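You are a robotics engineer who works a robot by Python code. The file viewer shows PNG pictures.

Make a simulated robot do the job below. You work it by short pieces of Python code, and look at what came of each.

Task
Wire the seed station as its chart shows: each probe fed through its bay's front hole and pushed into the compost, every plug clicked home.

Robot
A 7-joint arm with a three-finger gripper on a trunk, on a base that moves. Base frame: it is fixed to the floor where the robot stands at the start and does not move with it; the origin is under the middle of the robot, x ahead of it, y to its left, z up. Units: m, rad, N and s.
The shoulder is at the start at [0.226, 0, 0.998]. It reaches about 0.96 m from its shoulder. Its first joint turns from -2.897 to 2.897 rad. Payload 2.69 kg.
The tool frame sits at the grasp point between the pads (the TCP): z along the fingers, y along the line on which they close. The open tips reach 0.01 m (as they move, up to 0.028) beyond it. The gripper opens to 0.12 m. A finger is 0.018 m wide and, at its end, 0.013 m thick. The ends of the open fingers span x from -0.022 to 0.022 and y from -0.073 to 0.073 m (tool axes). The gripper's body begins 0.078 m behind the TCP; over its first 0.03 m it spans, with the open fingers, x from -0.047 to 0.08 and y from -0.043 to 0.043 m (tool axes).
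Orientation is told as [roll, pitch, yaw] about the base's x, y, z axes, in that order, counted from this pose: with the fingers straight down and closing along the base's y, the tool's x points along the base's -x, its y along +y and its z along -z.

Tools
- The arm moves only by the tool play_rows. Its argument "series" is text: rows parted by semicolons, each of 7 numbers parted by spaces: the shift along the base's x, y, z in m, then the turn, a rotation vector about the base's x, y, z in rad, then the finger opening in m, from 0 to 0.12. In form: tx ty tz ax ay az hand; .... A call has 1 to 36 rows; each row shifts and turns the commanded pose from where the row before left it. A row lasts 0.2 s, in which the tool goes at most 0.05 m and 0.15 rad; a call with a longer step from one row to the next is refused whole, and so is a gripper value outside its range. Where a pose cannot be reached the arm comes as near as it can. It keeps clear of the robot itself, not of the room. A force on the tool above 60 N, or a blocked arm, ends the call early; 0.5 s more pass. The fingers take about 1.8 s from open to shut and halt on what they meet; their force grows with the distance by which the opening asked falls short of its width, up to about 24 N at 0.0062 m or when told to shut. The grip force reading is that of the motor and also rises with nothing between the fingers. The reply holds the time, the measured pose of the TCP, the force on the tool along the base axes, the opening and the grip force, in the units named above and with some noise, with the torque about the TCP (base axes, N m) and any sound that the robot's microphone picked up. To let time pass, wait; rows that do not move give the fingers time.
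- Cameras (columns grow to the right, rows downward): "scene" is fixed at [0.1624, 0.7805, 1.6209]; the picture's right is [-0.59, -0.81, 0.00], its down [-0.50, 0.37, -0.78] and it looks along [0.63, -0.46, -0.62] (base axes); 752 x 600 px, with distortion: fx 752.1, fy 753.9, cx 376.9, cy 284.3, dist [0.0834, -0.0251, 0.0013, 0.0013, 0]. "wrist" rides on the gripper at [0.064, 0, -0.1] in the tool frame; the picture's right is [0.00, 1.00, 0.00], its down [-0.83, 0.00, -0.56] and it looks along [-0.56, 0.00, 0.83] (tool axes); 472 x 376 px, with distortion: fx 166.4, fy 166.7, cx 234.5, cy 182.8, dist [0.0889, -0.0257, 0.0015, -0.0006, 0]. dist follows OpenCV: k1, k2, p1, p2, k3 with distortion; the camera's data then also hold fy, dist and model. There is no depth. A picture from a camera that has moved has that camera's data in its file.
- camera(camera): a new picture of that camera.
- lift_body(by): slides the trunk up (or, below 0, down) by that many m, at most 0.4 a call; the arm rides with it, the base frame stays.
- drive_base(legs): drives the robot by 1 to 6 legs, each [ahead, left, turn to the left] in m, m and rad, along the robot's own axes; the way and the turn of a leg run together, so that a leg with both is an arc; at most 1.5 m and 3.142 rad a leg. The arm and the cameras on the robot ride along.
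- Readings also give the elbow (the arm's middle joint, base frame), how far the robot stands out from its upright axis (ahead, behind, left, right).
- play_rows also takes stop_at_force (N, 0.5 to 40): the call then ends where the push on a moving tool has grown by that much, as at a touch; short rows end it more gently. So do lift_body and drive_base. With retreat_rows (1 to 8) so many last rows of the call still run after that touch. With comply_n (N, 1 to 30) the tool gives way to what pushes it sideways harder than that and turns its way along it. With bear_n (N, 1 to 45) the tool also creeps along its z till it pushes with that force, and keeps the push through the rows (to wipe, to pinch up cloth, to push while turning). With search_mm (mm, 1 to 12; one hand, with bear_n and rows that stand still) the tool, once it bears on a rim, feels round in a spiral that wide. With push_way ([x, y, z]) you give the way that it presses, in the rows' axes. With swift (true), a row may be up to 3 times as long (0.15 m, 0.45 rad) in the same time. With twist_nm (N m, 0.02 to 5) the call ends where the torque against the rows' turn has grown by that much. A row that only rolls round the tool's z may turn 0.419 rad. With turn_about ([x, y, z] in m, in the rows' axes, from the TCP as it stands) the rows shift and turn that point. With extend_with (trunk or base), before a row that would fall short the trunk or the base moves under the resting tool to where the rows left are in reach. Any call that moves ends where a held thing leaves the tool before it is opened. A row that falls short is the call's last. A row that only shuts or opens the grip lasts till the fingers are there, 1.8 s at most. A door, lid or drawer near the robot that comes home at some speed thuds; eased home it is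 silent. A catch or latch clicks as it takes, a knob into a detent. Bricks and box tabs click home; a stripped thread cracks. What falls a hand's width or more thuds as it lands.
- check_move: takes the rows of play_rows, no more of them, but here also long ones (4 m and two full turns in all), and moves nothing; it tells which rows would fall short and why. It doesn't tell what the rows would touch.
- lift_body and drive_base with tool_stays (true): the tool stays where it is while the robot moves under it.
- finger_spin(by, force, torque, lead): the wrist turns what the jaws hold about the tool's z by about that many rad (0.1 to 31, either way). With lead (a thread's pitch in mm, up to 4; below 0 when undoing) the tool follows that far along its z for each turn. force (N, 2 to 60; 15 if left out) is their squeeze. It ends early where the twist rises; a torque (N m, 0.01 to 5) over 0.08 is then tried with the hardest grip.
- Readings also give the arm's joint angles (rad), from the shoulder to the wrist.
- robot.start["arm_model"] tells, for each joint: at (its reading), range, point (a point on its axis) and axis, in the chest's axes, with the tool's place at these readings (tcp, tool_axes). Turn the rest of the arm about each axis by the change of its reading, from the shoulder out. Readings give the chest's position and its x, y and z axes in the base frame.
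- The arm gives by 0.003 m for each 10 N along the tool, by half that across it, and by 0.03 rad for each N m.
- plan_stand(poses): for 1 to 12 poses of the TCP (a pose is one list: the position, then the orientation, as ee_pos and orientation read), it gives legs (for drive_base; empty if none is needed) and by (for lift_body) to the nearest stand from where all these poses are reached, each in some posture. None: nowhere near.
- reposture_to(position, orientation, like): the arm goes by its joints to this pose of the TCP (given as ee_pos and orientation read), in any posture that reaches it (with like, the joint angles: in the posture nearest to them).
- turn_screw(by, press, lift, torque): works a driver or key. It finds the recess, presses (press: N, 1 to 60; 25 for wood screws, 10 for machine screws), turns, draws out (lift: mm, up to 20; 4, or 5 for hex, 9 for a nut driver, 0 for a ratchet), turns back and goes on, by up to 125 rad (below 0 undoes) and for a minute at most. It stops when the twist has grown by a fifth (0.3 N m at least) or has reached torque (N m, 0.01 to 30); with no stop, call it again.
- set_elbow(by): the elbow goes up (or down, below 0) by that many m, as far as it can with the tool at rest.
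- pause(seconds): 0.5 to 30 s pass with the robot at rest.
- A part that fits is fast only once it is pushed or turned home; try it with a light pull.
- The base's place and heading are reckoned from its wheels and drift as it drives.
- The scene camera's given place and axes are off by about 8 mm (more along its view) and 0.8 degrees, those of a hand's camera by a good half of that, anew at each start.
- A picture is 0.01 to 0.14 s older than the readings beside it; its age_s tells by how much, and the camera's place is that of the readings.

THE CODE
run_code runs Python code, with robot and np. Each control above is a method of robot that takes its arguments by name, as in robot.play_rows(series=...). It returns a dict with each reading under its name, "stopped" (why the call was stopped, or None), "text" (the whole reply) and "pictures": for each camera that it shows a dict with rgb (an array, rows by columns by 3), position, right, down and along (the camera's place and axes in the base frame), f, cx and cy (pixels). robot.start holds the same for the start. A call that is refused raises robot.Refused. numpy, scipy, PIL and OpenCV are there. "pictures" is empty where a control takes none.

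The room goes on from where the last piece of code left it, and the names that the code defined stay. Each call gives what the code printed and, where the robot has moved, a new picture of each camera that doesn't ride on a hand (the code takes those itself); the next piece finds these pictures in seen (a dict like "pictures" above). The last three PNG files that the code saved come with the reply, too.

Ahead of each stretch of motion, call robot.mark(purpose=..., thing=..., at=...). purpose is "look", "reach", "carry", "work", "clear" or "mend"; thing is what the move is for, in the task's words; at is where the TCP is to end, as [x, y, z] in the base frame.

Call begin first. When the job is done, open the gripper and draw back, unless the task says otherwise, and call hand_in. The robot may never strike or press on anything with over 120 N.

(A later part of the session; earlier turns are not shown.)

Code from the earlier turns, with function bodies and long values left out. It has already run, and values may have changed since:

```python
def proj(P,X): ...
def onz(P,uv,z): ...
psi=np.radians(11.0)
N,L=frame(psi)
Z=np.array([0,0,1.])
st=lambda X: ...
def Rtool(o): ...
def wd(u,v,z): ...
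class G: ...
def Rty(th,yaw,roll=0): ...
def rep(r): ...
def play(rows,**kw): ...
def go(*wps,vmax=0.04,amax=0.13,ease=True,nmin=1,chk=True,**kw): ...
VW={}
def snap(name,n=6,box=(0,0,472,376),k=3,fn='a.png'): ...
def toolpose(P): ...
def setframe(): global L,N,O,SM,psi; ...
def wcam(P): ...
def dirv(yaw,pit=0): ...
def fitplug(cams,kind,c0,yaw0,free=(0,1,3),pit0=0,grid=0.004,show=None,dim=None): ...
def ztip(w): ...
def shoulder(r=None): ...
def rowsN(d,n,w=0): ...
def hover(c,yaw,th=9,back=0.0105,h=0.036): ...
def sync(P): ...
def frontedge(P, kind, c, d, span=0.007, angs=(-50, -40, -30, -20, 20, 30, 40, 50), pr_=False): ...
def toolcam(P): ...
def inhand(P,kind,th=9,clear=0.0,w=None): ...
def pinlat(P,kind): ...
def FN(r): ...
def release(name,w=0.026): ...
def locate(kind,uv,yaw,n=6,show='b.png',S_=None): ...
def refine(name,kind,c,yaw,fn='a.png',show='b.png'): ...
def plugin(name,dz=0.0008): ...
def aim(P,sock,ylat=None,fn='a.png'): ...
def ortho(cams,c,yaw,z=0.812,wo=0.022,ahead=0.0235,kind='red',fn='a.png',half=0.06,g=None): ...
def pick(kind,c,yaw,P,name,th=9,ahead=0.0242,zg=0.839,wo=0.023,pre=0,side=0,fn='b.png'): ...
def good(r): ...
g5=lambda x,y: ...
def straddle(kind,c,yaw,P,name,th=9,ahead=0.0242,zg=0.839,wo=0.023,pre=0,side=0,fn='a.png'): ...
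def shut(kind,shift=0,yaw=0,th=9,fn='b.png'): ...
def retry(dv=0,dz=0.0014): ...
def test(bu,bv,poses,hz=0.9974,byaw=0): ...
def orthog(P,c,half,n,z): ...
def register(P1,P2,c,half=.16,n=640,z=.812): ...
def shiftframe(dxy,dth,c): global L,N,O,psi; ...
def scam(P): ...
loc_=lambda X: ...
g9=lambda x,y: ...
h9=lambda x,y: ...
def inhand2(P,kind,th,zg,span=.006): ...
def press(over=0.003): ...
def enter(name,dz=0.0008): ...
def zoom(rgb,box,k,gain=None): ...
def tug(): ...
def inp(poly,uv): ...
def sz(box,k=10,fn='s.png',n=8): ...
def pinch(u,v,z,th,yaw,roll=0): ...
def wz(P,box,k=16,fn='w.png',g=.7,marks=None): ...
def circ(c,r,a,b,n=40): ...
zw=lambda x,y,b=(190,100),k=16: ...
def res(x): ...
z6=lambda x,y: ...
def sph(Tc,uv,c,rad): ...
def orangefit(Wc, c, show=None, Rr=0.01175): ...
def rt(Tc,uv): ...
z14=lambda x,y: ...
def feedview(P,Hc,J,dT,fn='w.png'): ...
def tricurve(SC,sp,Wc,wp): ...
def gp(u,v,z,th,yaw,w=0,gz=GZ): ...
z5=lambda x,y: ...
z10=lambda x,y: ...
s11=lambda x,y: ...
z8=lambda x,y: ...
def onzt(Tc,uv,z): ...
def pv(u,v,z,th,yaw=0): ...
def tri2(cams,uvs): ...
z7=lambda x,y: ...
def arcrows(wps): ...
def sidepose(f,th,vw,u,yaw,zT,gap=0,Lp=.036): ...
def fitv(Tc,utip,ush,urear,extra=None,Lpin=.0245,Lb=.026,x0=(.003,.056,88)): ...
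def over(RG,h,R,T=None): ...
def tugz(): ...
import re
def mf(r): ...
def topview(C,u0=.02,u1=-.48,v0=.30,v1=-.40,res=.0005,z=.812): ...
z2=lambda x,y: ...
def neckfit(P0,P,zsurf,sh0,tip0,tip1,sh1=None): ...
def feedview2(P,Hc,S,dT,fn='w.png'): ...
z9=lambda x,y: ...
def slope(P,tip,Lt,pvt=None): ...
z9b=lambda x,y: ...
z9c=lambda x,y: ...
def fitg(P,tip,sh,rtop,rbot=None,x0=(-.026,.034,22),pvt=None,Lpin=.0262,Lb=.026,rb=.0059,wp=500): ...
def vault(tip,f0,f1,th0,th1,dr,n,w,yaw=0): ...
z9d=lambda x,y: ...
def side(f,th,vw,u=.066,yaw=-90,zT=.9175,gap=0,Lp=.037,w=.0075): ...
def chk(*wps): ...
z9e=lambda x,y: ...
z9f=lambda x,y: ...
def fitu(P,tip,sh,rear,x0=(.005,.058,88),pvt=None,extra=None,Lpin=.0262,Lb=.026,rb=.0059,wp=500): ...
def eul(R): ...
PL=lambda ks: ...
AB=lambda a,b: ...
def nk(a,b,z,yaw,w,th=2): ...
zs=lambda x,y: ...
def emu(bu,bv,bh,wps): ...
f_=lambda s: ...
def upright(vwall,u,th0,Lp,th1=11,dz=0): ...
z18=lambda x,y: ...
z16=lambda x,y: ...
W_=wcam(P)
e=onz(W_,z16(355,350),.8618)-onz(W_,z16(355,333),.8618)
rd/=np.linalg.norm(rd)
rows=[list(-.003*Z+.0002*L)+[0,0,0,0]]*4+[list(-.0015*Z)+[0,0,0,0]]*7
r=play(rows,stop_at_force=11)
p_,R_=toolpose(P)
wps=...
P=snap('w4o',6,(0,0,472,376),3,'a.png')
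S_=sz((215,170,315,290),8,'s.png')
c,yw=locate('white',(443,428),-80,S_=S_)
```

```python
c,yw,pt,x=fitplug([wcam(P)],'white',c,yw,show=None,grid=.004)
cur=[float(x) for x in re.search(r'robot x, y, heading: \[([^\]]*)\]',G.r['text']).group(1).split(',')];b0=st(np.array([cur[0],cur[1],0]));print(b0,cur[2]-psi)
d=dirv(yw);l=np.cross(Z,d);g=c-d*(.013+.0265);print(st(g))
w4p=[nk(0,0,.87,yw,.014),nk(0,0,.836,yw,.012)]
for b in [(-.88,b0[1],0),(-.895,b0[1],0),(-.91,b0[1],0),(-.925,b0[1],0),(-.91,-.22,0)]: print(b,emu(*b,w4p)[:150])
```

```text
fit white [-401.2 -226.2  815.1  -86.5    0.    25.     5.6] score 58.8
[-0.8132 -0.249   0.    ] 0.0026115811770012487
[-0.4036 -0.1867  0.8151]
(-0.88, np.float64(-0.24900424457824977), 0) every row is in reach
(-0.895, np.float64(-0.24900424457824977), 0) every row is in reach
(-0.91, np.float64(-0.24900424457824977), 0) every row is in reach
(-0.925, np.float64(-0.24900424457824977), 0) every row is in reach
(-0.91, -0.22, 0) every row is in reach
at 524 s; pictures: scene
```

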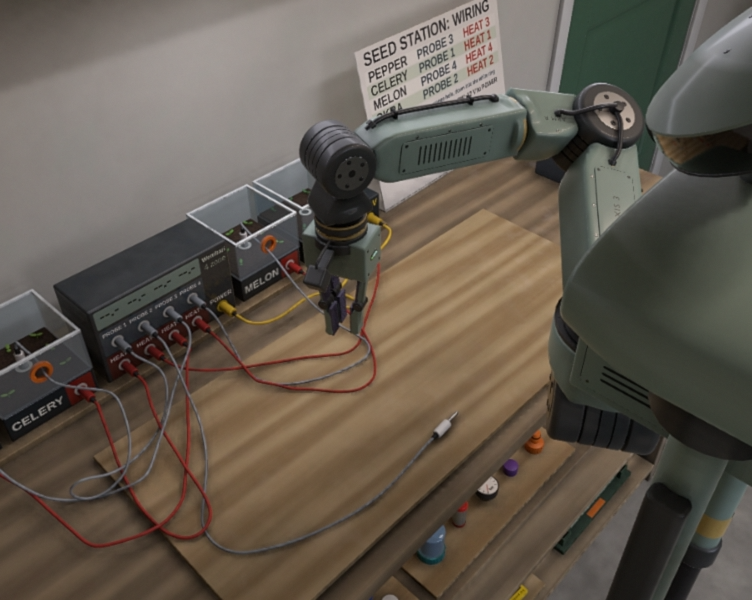

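```python
robot.mark(purpose='reach',thing='okra probe',at=list(map(float,nk(0,0,.837,yw,0)[0])))
r=robot.drive_base(legs=[[-.11,0,0]]);G.r=r;G.p=np.array(r['ee_pos']);G.R=Rtool(r['orientation']);rep(r)
wp=nk(0,0,.862,yw,.014);print(chk(wp,nk(0,0,.836,yw,.012)))
go(wp,vmax=.03)
P=snap('w4h',8,(0,0,472,376),3,'a.png')
W_=wcam(P);c2,yw2,pt,x=fitplug([W_],'white',c,yw,show='b.png',grid=.006)
d=dirv(yw2);g=c2-d*(.013+.0265)
ortho([W_],c2,yw2,kind='white',g=g,z=.8151,wo=.012,fn='w.png',half=.07)
```

```text
t 525.2 st [-0.3583 -0.1975  0.9496] err [0. 0. 0.] rerr [0. 0. 0.] F [ 0.1  0.3 -0.1] w 0.0167 0.0 elb [-0.5  -0.52  1.14] q [ 1.04  1.94 -1.18  2.2   2.07 -1.68  2.47] stop: None
every row is in reach
t 527.2 st [-0.402  -0.1847  0.8617] err [ 0.9  1.4 -0.3] rerr [0.1 0.1 0.1] F [0.4 0.4 0.4] w 0.0149 0.0 elb [-0.5  -0.52  1.12] q [ 1.05  1.91 -1.35  2.42  1.95 -1.48  2.89] stop: None
   >> joints allow a turn about the tool's z of: [0.175, -5.934]
fit white [-401.6 -224.2  815.1  -86.6    0.    25.     5.6] score 55.3
at 527 s; pictures: scene, a.png, b.png, w.png
```

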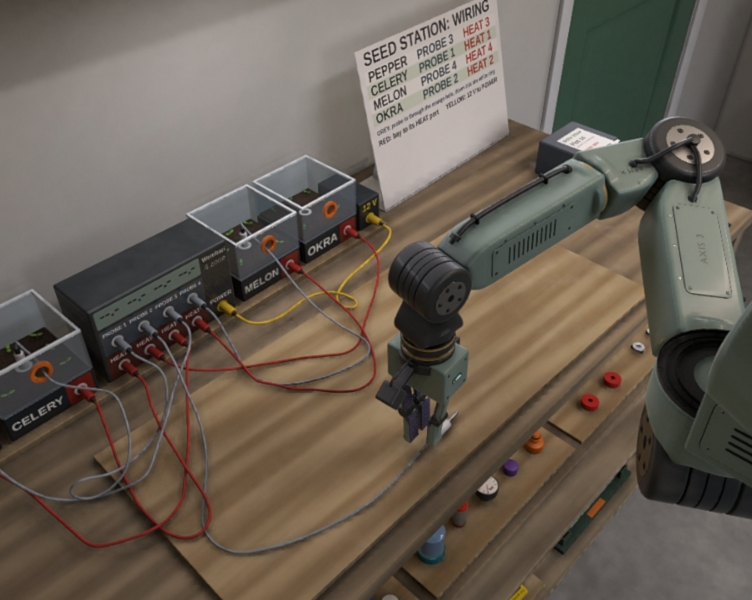

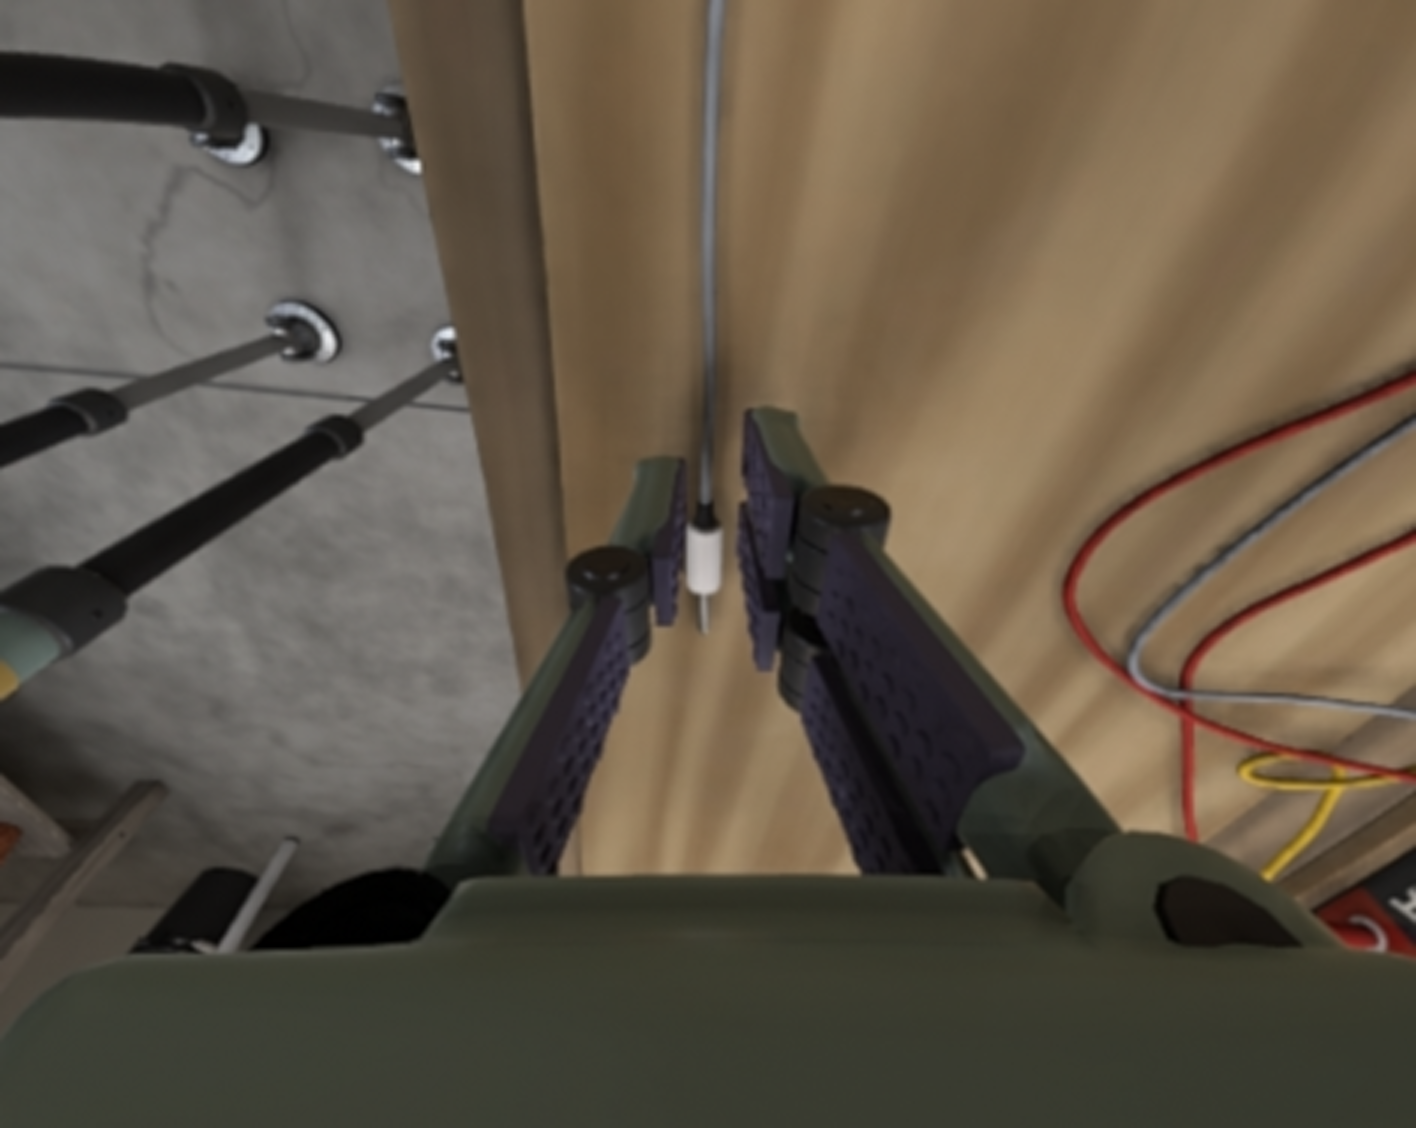

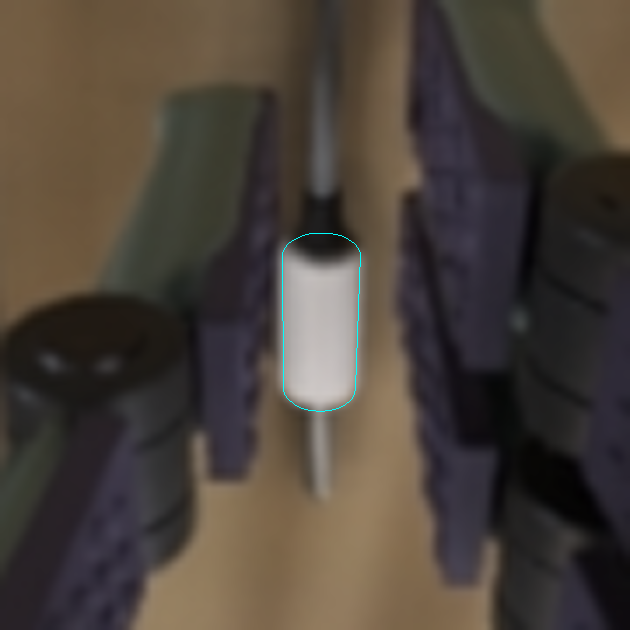

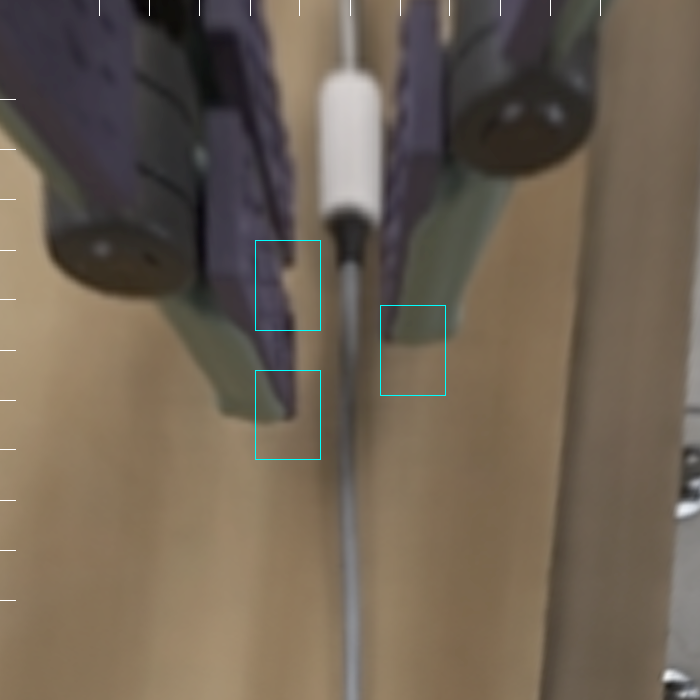

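```python
dp=sync(P);l=np.cross(Z,d);g=c2-d*(.013+.0275)+[dp[0],dp[1],0]
wp=nk(0,0,.8378,yw2,.012);print(st(wp[0]))
go((wp[0]+.008*Z,wp[1],.012),vmax=.012)
e=np.array(G.r['ee_pos'])-G.p;e[2]=0;print(e@N,e@L)
r=go((wp[0]-.7*e,wp[1],.011),vmax=.004,stop_at_force=3)
r=play([[0,0,-.0005,0,0,0,0]])
P0=snap('w4p0',8,(0,0,472,376),3,None)
wz(P0,(215,170,255,250),14,'w.png')
```

```text
[-0.404  -0.1832  0.8378]
t 528.1 st [-0.4034 -0.1834  0.8454] err [ 0.6 -0.1 -0.4] rerr [0.  0.1 0.3] F [ 1.  -1.2  0.8] w 0.0121 0.0 elb [-0.5  -0.52  1.12] q [ 1.04  1.92 -1.4   2.43  1.92 -1.45  2.91] stop: None
   >> joints allow a turn about the tool's z of: [0.175, -5.934]
0.0006138521757349703 -0.00019573501222514513
t 529.7 st [-0.4034 -0.1827  0.8377] err [0. 0. 0.] rerr [0. 0. 0.] F [ 0.5 -0.3  0.7] w 0.0121 0.0 elb [-0.49 -0.52  1.12] q [ 1.03  1.91 -1.43  2.44  1.89 -1.44  2.92] stop: stopped in row 4: the force on the tool changed by as much as was asked; the commanded pose now lies on the row's line, as far along as the tool got
   >> joints allow a turn about the tool's z of: [0.175, -5.934]
   >> stopped in row 4: the force on the tool changed by as much as was asked; the commanded pose now lies on the row's line, as far along as the tool got
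t 530.5 st [-0.4035 -0.1827  0.8377] err [-0.1  0.   0.5] rerr [0. 0. 0.] F [ 0.9 -0.2  0.2] w 0.0025 23.5 elb [-0.49 -0.52  1.12] q [ 1.03  1.91 -1.43  2.44  1.89 -1.44  2.92] stop: None
   >> joints allow a turn about the tool's z of: [0.175, -5.934]
at 530 s; pictures: scene, w.png
```

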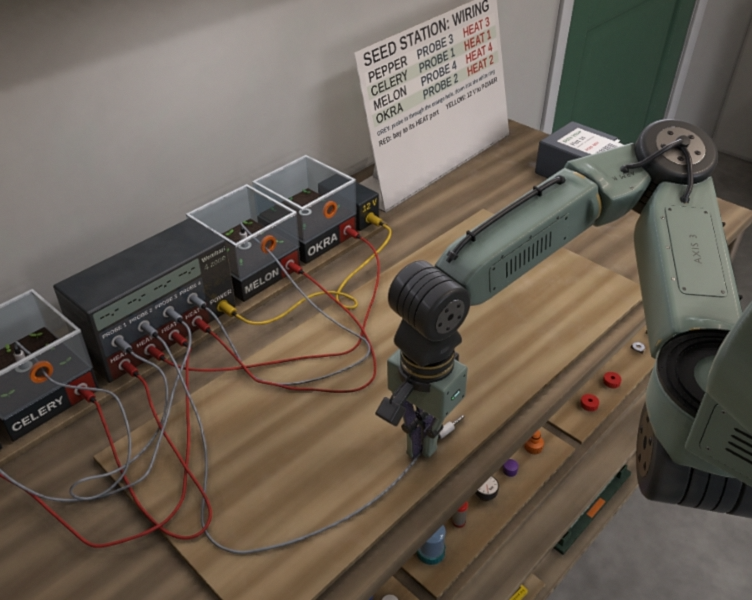

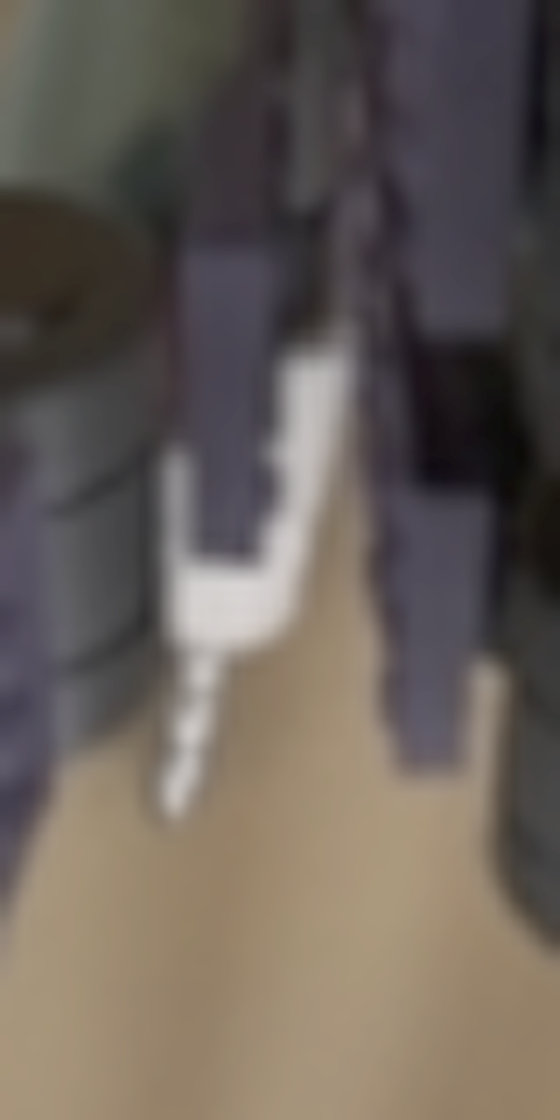

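```python
robot.mark(purpose='carry',thing='okra probe',at=list(map(float,pinch(-.09,-.416,.900,6,8)[0])))
wp=pinch(-.213,-.358,.905,6,8)
wps=[(G.p+.025*Z+.003*N,G.R,0),(wd(-.36,-.235,.92),Rty(4,-62),0),(wd(-.275,-.335,.935),Rty(6,-12),0),wp];print(chk(*wps))
go(*wps,vmax=.03,amax=.12)
r=robot.drive_base(legs=[[.11,-.058,0]]);G.r=r;G.p=np.array(r['ee_pos']);G.R=Rtool(r['orientation']);rep(r)
P=snap('w4p1',8,(0,0,472,376),3,'a.png')
wz(P,(215,170,255,250),14,'w.png');S_=sz((295,165,405,265),9,'s.png')
```

```text
every row is in reach
t 534.4 st [-0.2244 -0.3596  0.9264] err [-0.1 -0.1 -0. ] rerr [ 0.3 -0.1  0. ] F [ 0.2 -0.   0.3] w 0.0025 23.9 elb [-0.53 -0.56  1.06] q [ 1.19  1.72 -1.26  1.85  1.75 -1.73  0.56] stop: None
   >> joints allow a turn about the tool's z of: [2.443, -3.491]
t 539.4 st [-0.1127 -0.4201  0.9264] err [0. 0. 0.] rerr [0. 0. 0.] F [ 0.1 -0.1 -0.5] w 0.0025 24.4 elb [-0.43 -0.62  1.07] q [ 1.19  1.74 -1.27  1.85  1.76 -1.72  0.56] stop: None
at 539 s; pictures: scene, a.png, w.png, s.png
```

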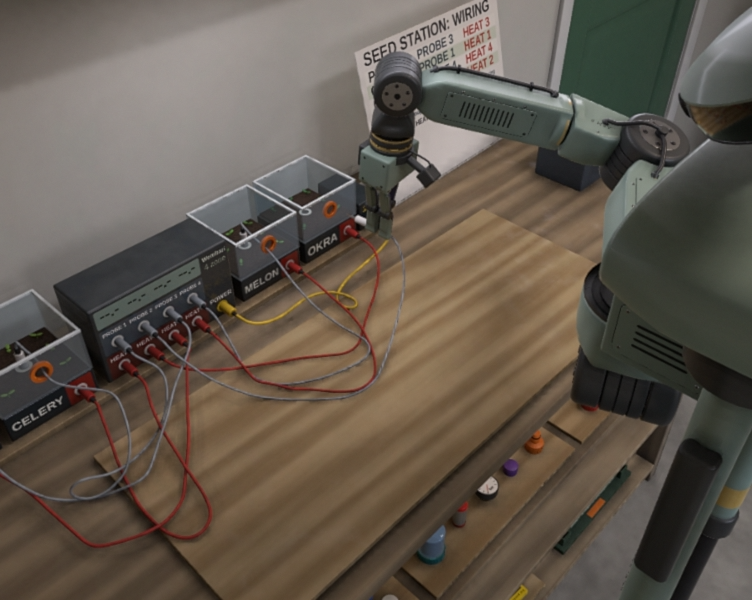

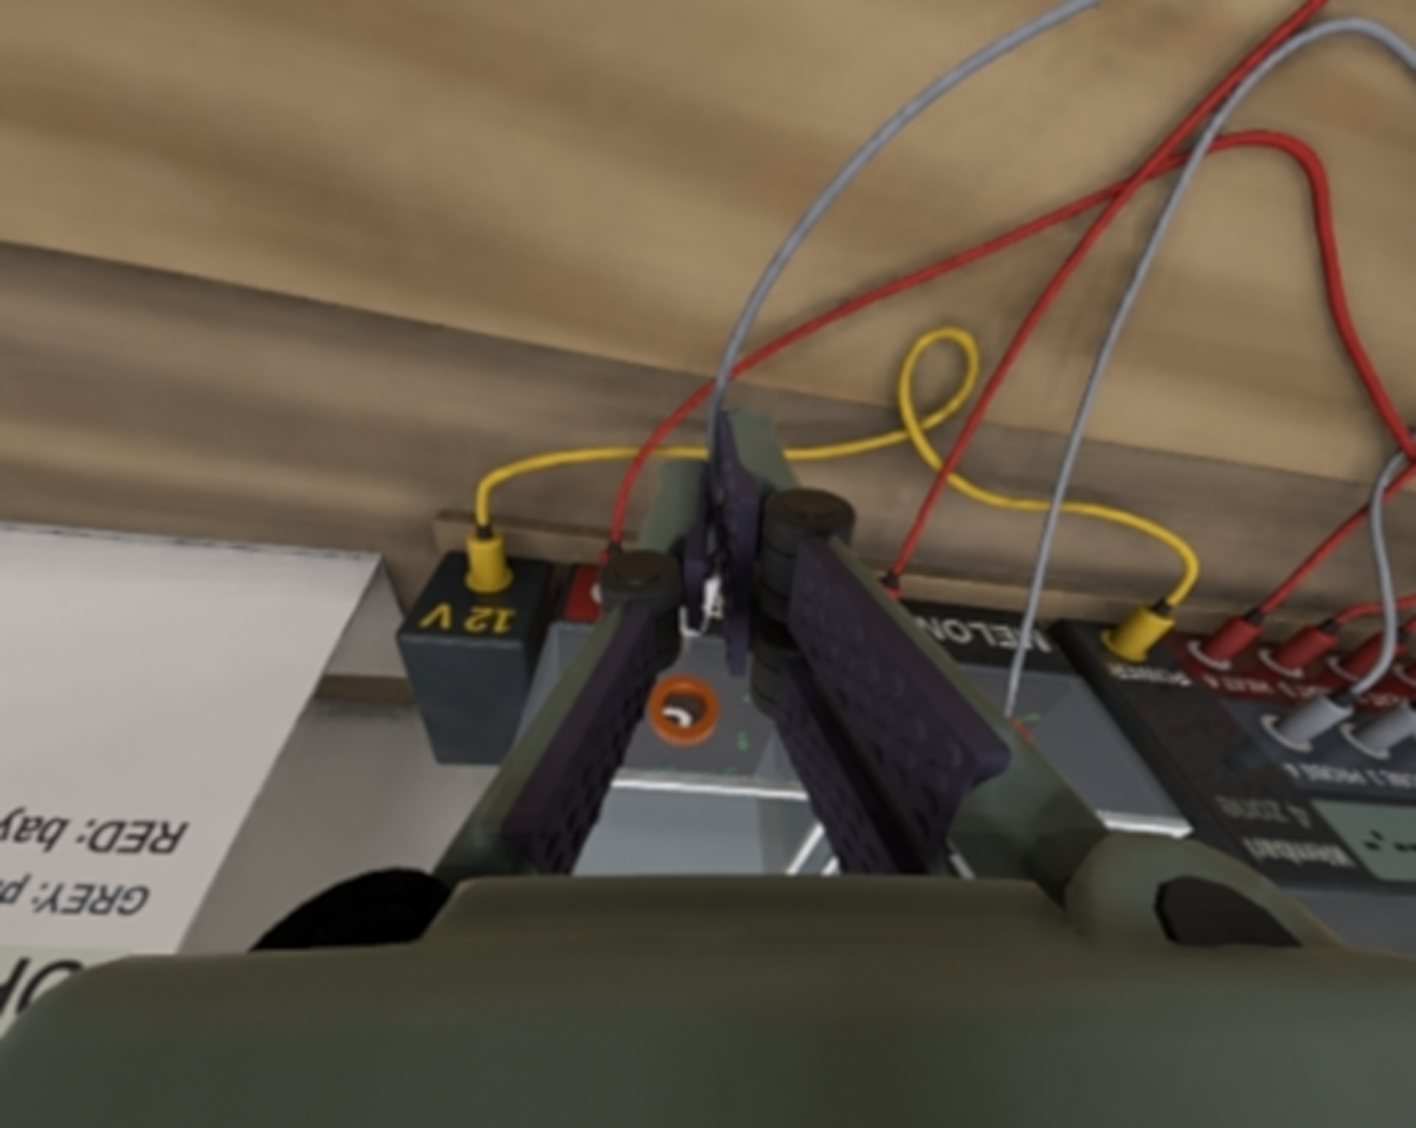

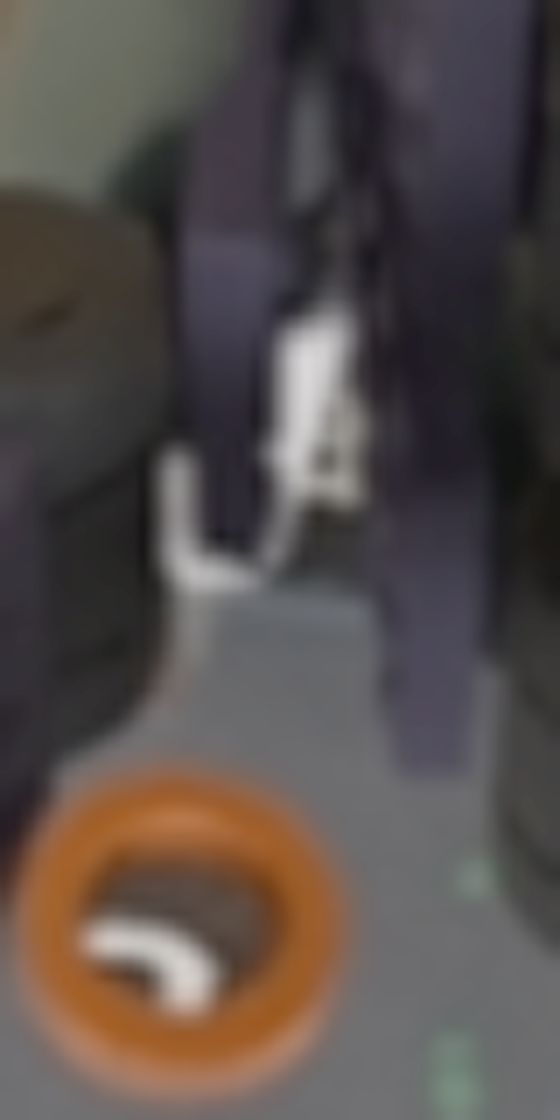

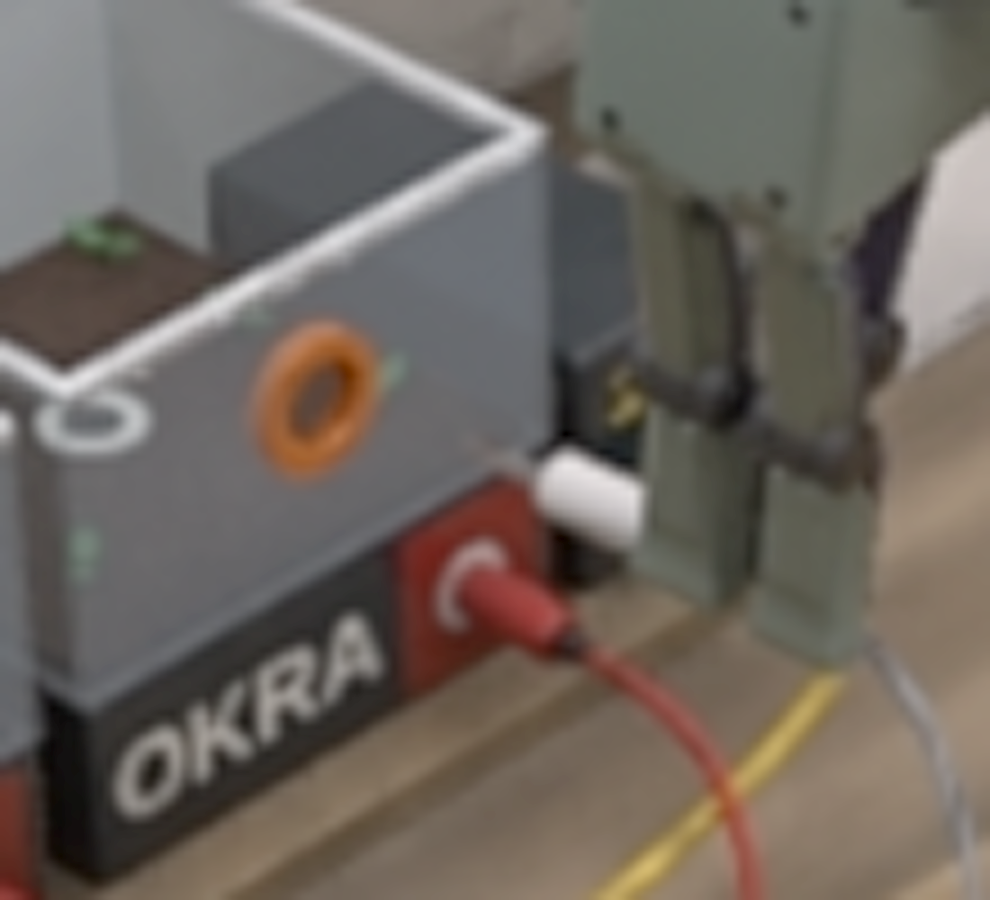

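```python
P['r']=r;W_=wcam(P)
wz(P,(218,195,243,232),28,'w.png',g=.7)
print('ring on z',st(onz(W_,z14(181,925),.896)),'rim top',[st(onz(W_,(x/3-.5,y/3-.5),.9265)) for x,y in [(650,780),(780,791),(1130,823),(1187,829)]])
print('white ring part',st(onz(W_,z14(135,978),.8618)))
for k in ('drv2',):
    W2=wcam(VW[k]);print('earlier okra hole',st(onz(W2,(320/3-.5,477/3-.5),.896)),'rim',[st(onz(W2,(x/3-.5,y/3-.5),.9265)) for x,y in [(200,545),(400,508),(460,499)]])
print(SM['12V'],SM['power'],SM['okraH'])
```

```text
ring on z [-0.0013 -0.4153  0.896 ] rim top [array([-0.0022, -0.4269,  0.9265]), array([-0.0004, -0.3782,  0.9265]), array([ 0.0002, -0.24  ,  0.9265]), array([ 0.0008, -0.2163,  0.9265])]
white ring part [ 0.062  -0.4138  0.8618]
earlier okra hole [-0.0011 -0.4152  0.896 ] rim [array([ 0.0014, -0.4362,  0.9265]), array([ 0.0008, -0.3718,  0.9265]), array([ 0.0013, -0.3532,  0.9265])]
[-0.     -0.5139  0.8306] [ 0.0003 -0.1751  0.832 ] [ 0.0001 -0.4551  0.8338]
at 539 s; pictures: w.png
```

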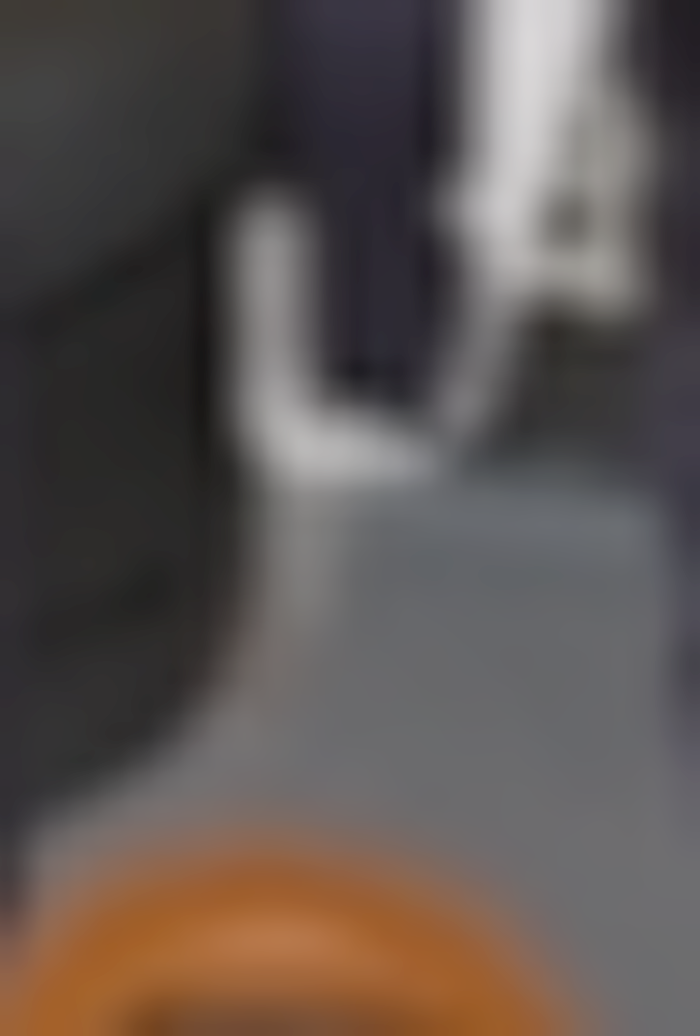

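```python
z28=lambda x,y:zw(x,y,(218,195),28)
S,dT=neckfit(P0,P,.8098,z14(222,652),z14(170,828),z28(222,765),z28(335,485))
SC=scam(S_);zs=lambda x,y:zw(x,y,(295,165),9)
print('tip tri',st(tri2([W_,SC],[z28(222,765),zs(466,436)])),'ring tri',st(tri2([W_,SC],[z14(181,925),zs(318,398)])))
print(orangefit(W_,(-.0005,-.415,.896)))
Hc=(-.0005,-.4153,.8958);feedview2(P,Hc,S,dT)
p_,R_=toolpose(P);print('scene px of shoulder, tip',(proj(SC,[p_+R_@S,p_+R_@(S+dT*.026),wd(*Hc)])-[295,165]+.5)*9)
```

```text
bench: shoulder [-52.3  -5.8  23.8] pin 25.0
pinch [-8.  -0.5 22.2] tip [-75.5 -11.4  32.8] sh [-51.6  -7.5  29. ] gamma 8.9 side -9.1 sh px [228.6 212.3] [229.4643 211.8214]
tip tri [-0.0325 -0.4213  0.8998] ring tri [ 0.0007 -0.4152  0.8955]
[-0.0005 -0.4155  0.895 ]
sh [-0.0594 -0.4209  0.9026] tip [-0.0349 -0.4215  0.9013]
scene px of shoulder, tip [[568.098  480.2996]
 [470.2692 431.4681]
 [323.9229 403.1361]]
at 539 s; pictures: w.png
```

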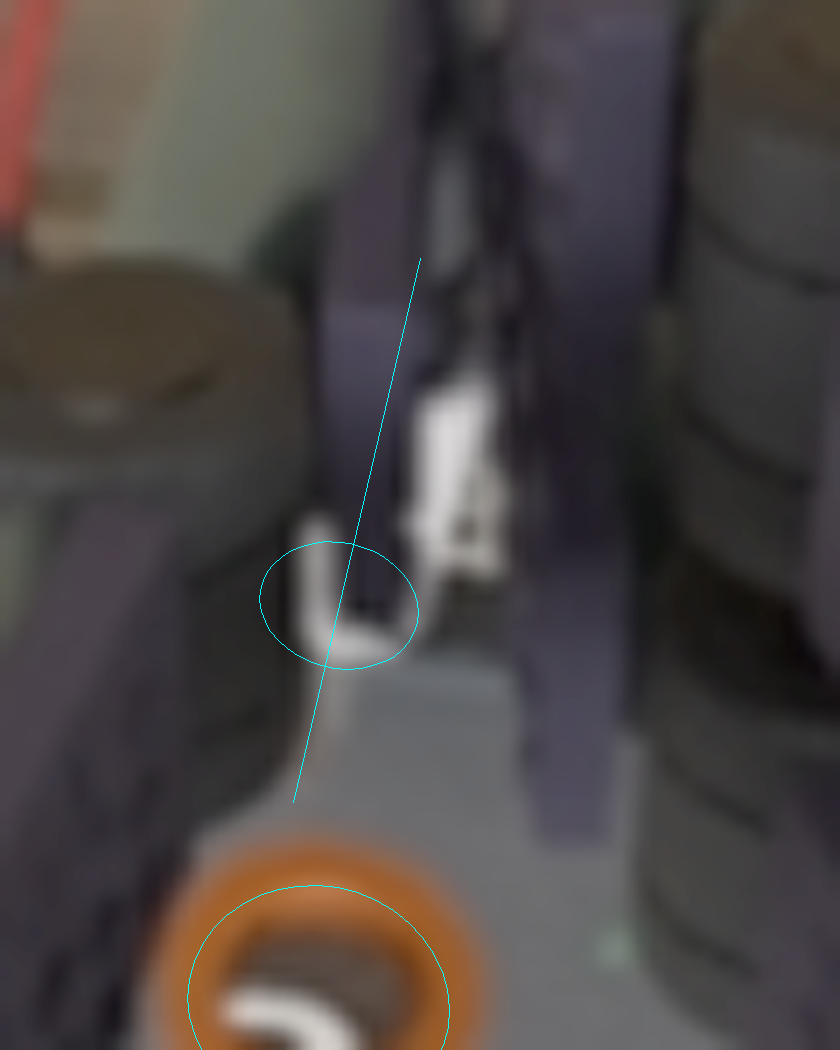

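```python
Hc=(-.0005,-.4153,.8956);S=S+[0,.0003,.0005]
R=Rty(9,9.1);dw=R@dT;print('dir',dw@N,dw@L,dw[2])
t=wd(*Hc)-dw*.011-R@S
robot.mark(purpose='work',thing='okra probe',at=list(map(float,t+dw*.042)))
go((t-dw*.022,R,0),(t,R,0),vmax=.013,amax=.06,stop_at_force=3)
P=snap('w4p2',8,(0,0,472,376),3,None)
feedview2(P,Hc,S,dT);S_=sz((305,180,375,250),14,'s.png')
```

```text
dir 0.9999983071062593 0.0003448100752571382 0.0018074541843756038
t 542.0 st [-0.0679 -0.416   0.9151] err [-0.5  0.8 -1.6] rerr [ 0.3 -0.1 -0. ] F [ 0.  -0.4  0.1] w 0.0025 23.6 elb [-0.4  -0.61  1.05] q [ 1.11  1.71 -1.3   1.74  1.68 -1.67  0.5 ] stop: None
   >> joints allow a turn about the tool's z of: [2.618, -3.491]
sh [-0.0129 -0.4144  0.8948] tip [ 0.0116 -0.4144  0.8949]
at 542 s; pictures: scene, w.png, s.png
```

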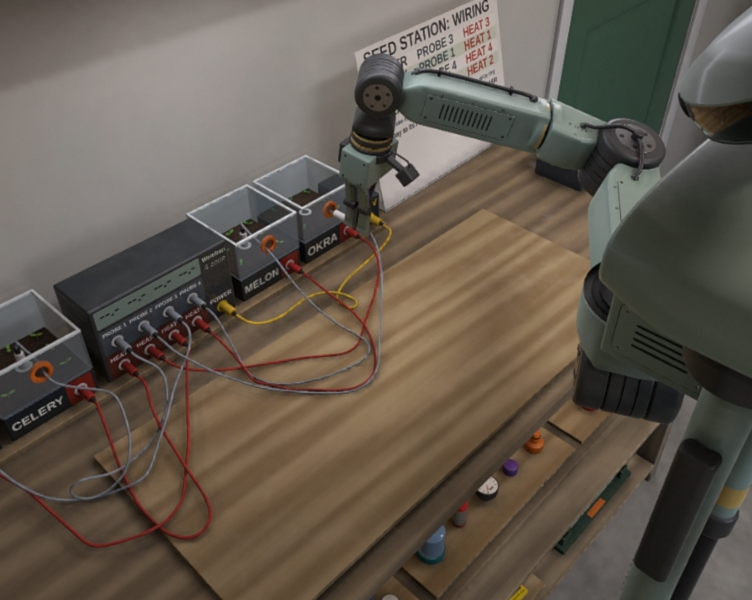

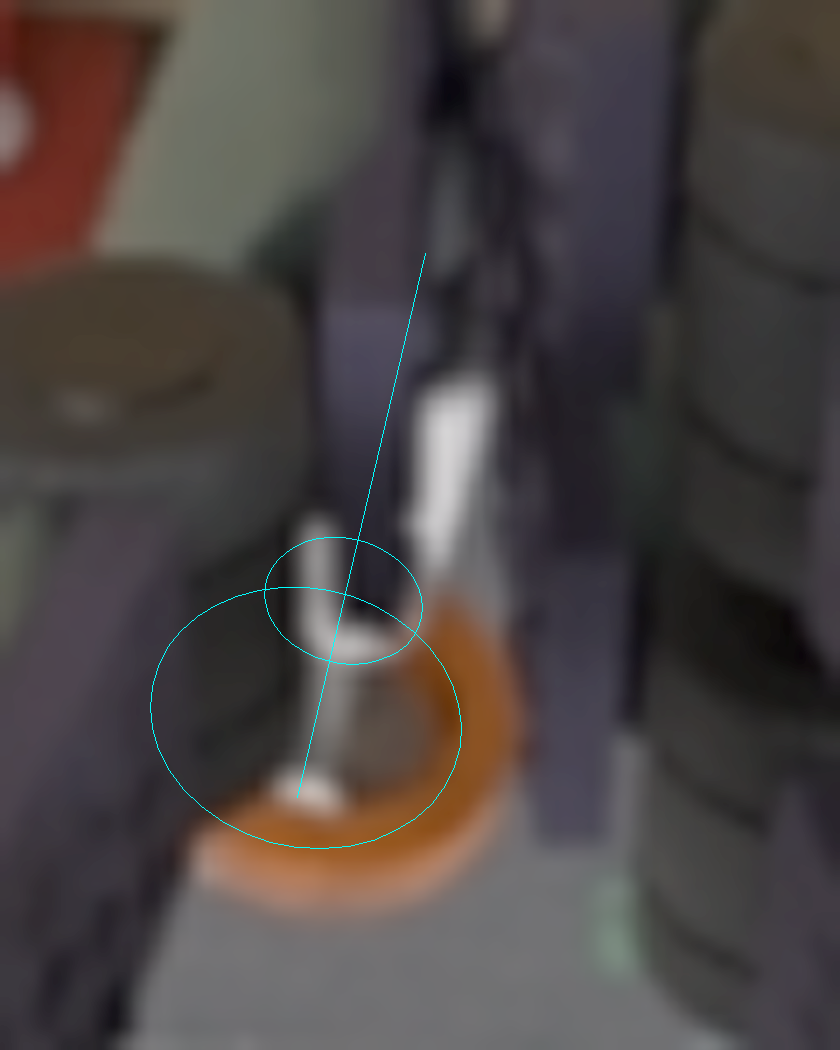

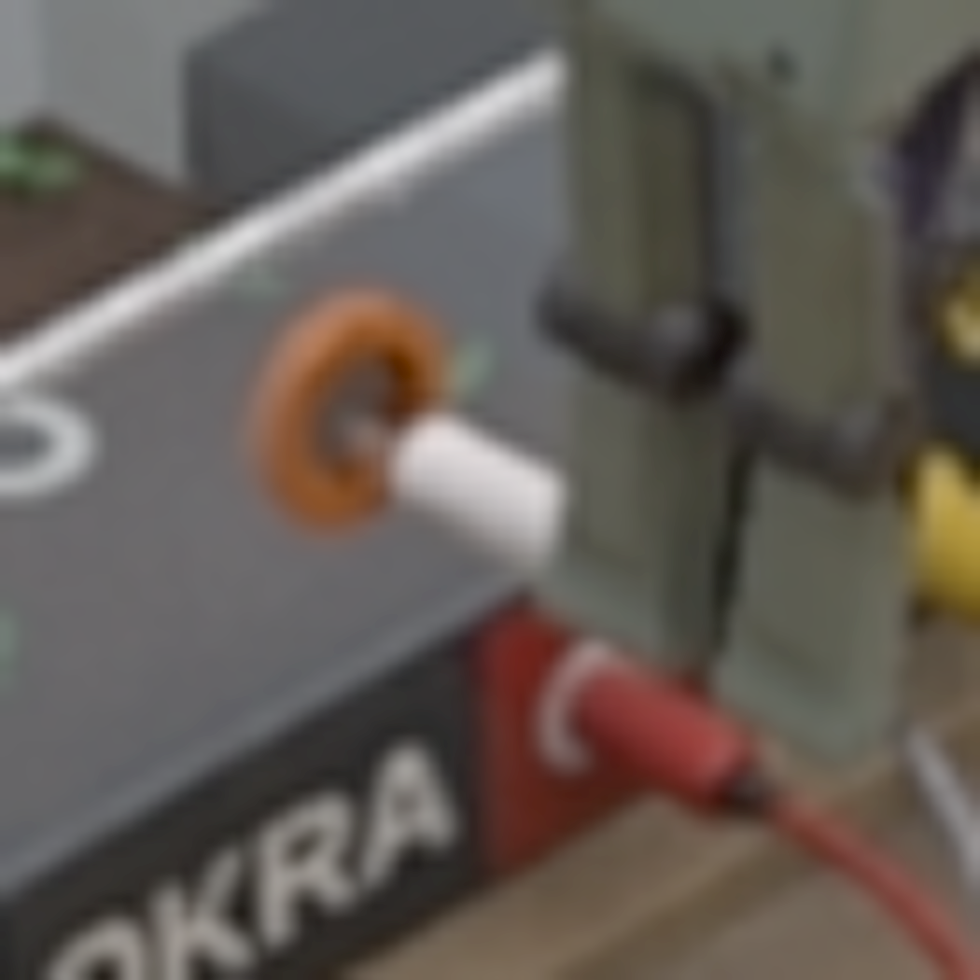

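```python
cc=.0013*Z
rows=[list(dw*.002+cc*.6)+[0,0,0,0],list(dw*.004+cc*.4)+[0,0,0,0]]+[list(dw*.003)+[0,0,0,0]]*3+[list(dw*.005)+[0,0,0,0]]*5+[list(dw*.0018)+[0,0,0,0]]*4
r=play(rows,stop_at_force=2.5)
P=snap('w4p3',8,(0,0,472,376),3,None)
feedview2(P,Hc,S,dT);S_=sz((285,170,365,250),12,'s.png')
```

```text
t 545.1 st [-0.0262 -0.4161  0.9174] err [0. 0. 0.] rerr [0. 0. 0.] F [-1.4 -0.7  0.4] w 0.0025 24.4 elb [-0.37 -0.59  1.06] q [ 1.01  1.72 -1.33  1.58  1.66 -1.66  0.43] stop: stopped in row 13: the force on the tool changed by as much as was asked; the commanded pose now lies on the row's line, as far along as the tool got
   >> joints allow a turn about the tool's z of: [2.618, -3.316]
   >> stopped in row 13: the force on the tool changed by as much as was asked; the commanded pose now lies on the row's line, as far along as the tool got
sh [ 0.0298 -0.4149  0.896 ] tip [ 0.0543 -0.4149  0.8962]
at 545 s; pictures: scene, w.png, s.png
```

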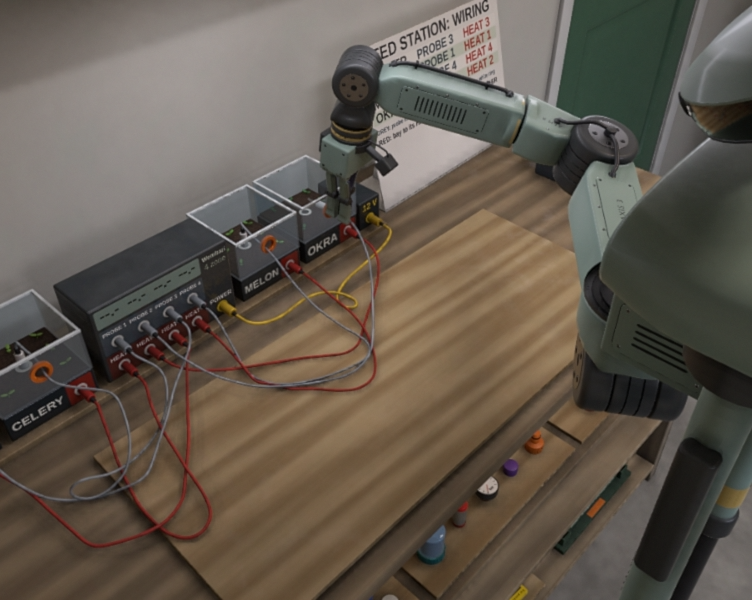

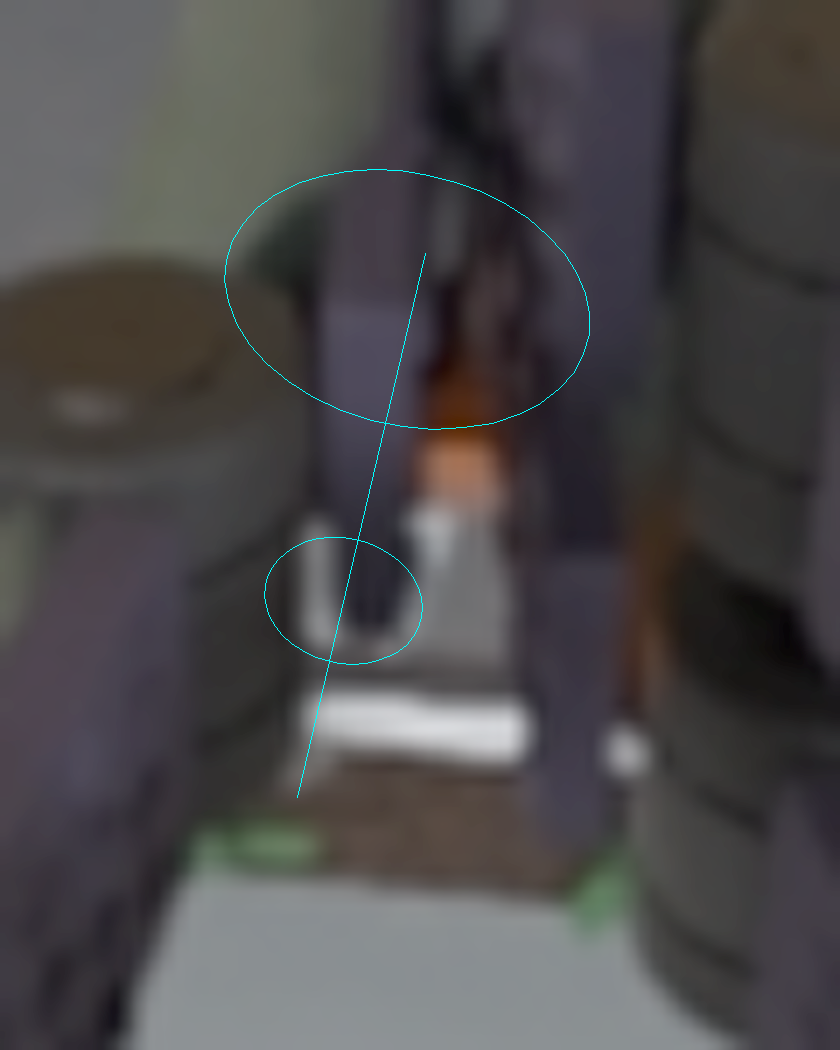

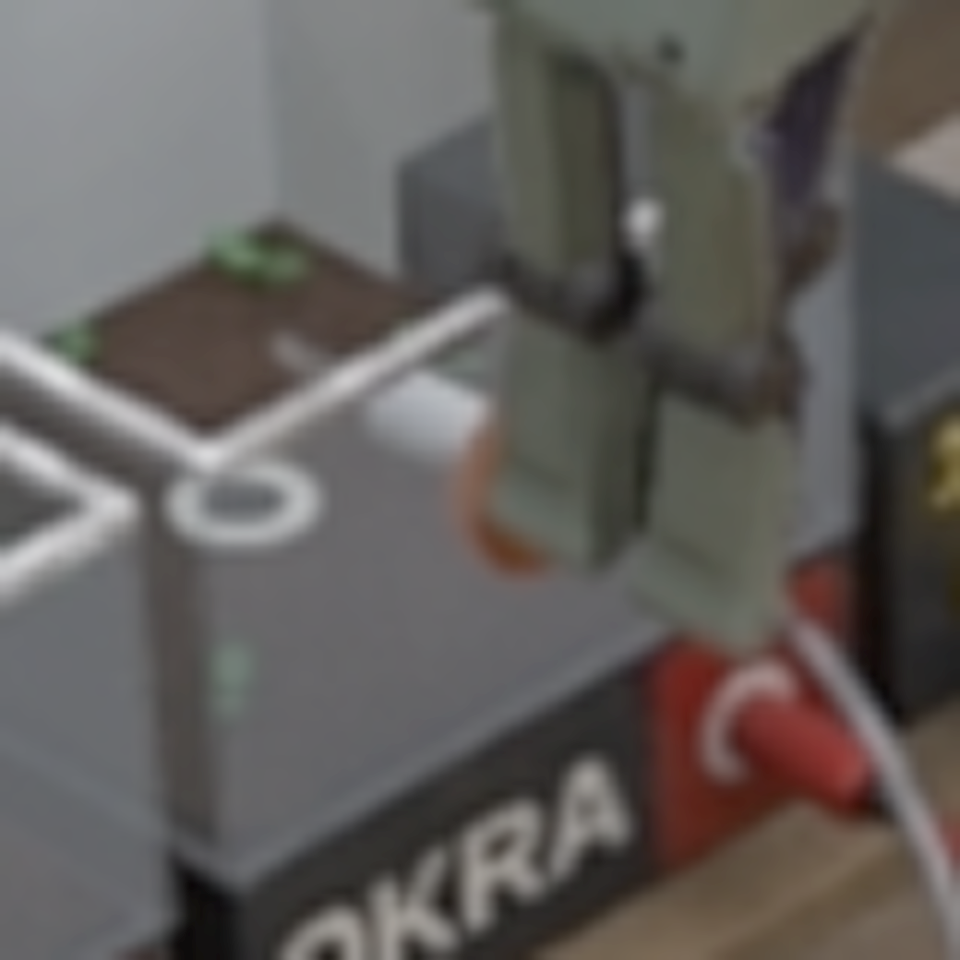

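```python
robot.mark(purpose='clear',thing='okra probe',at=list(map(float,G.p-.0025*Z)))
play([list(-.0025*Z-.0003*N)+[0,0,0,0],[0,0,0,0,0,0,.009]])
P=snap('w4p4',8,(0,0,472,376),3,None)
wz(P,(205,145,265,240),11,'w.png');S_=sz((285,170,365,250),12,'s.png')
```

```text
t 545.8 st [-0.026  -0.4166  0.9149] err [ 0.6 -0.4  0. ] rerr [0. 0. 0.] F [-1.2 -0.8  0.5] w 0.0087 0.0 elb [-0.37 -0.59  1.06] q [ 1.01  1.71 -1.33  1.58  1.66 -1.66  0.44] stop: None
   >> joints allow a turn about the tool's z of: [2.618, -3.316]
at 546 s; pictures: scene, w.png, s.png
```

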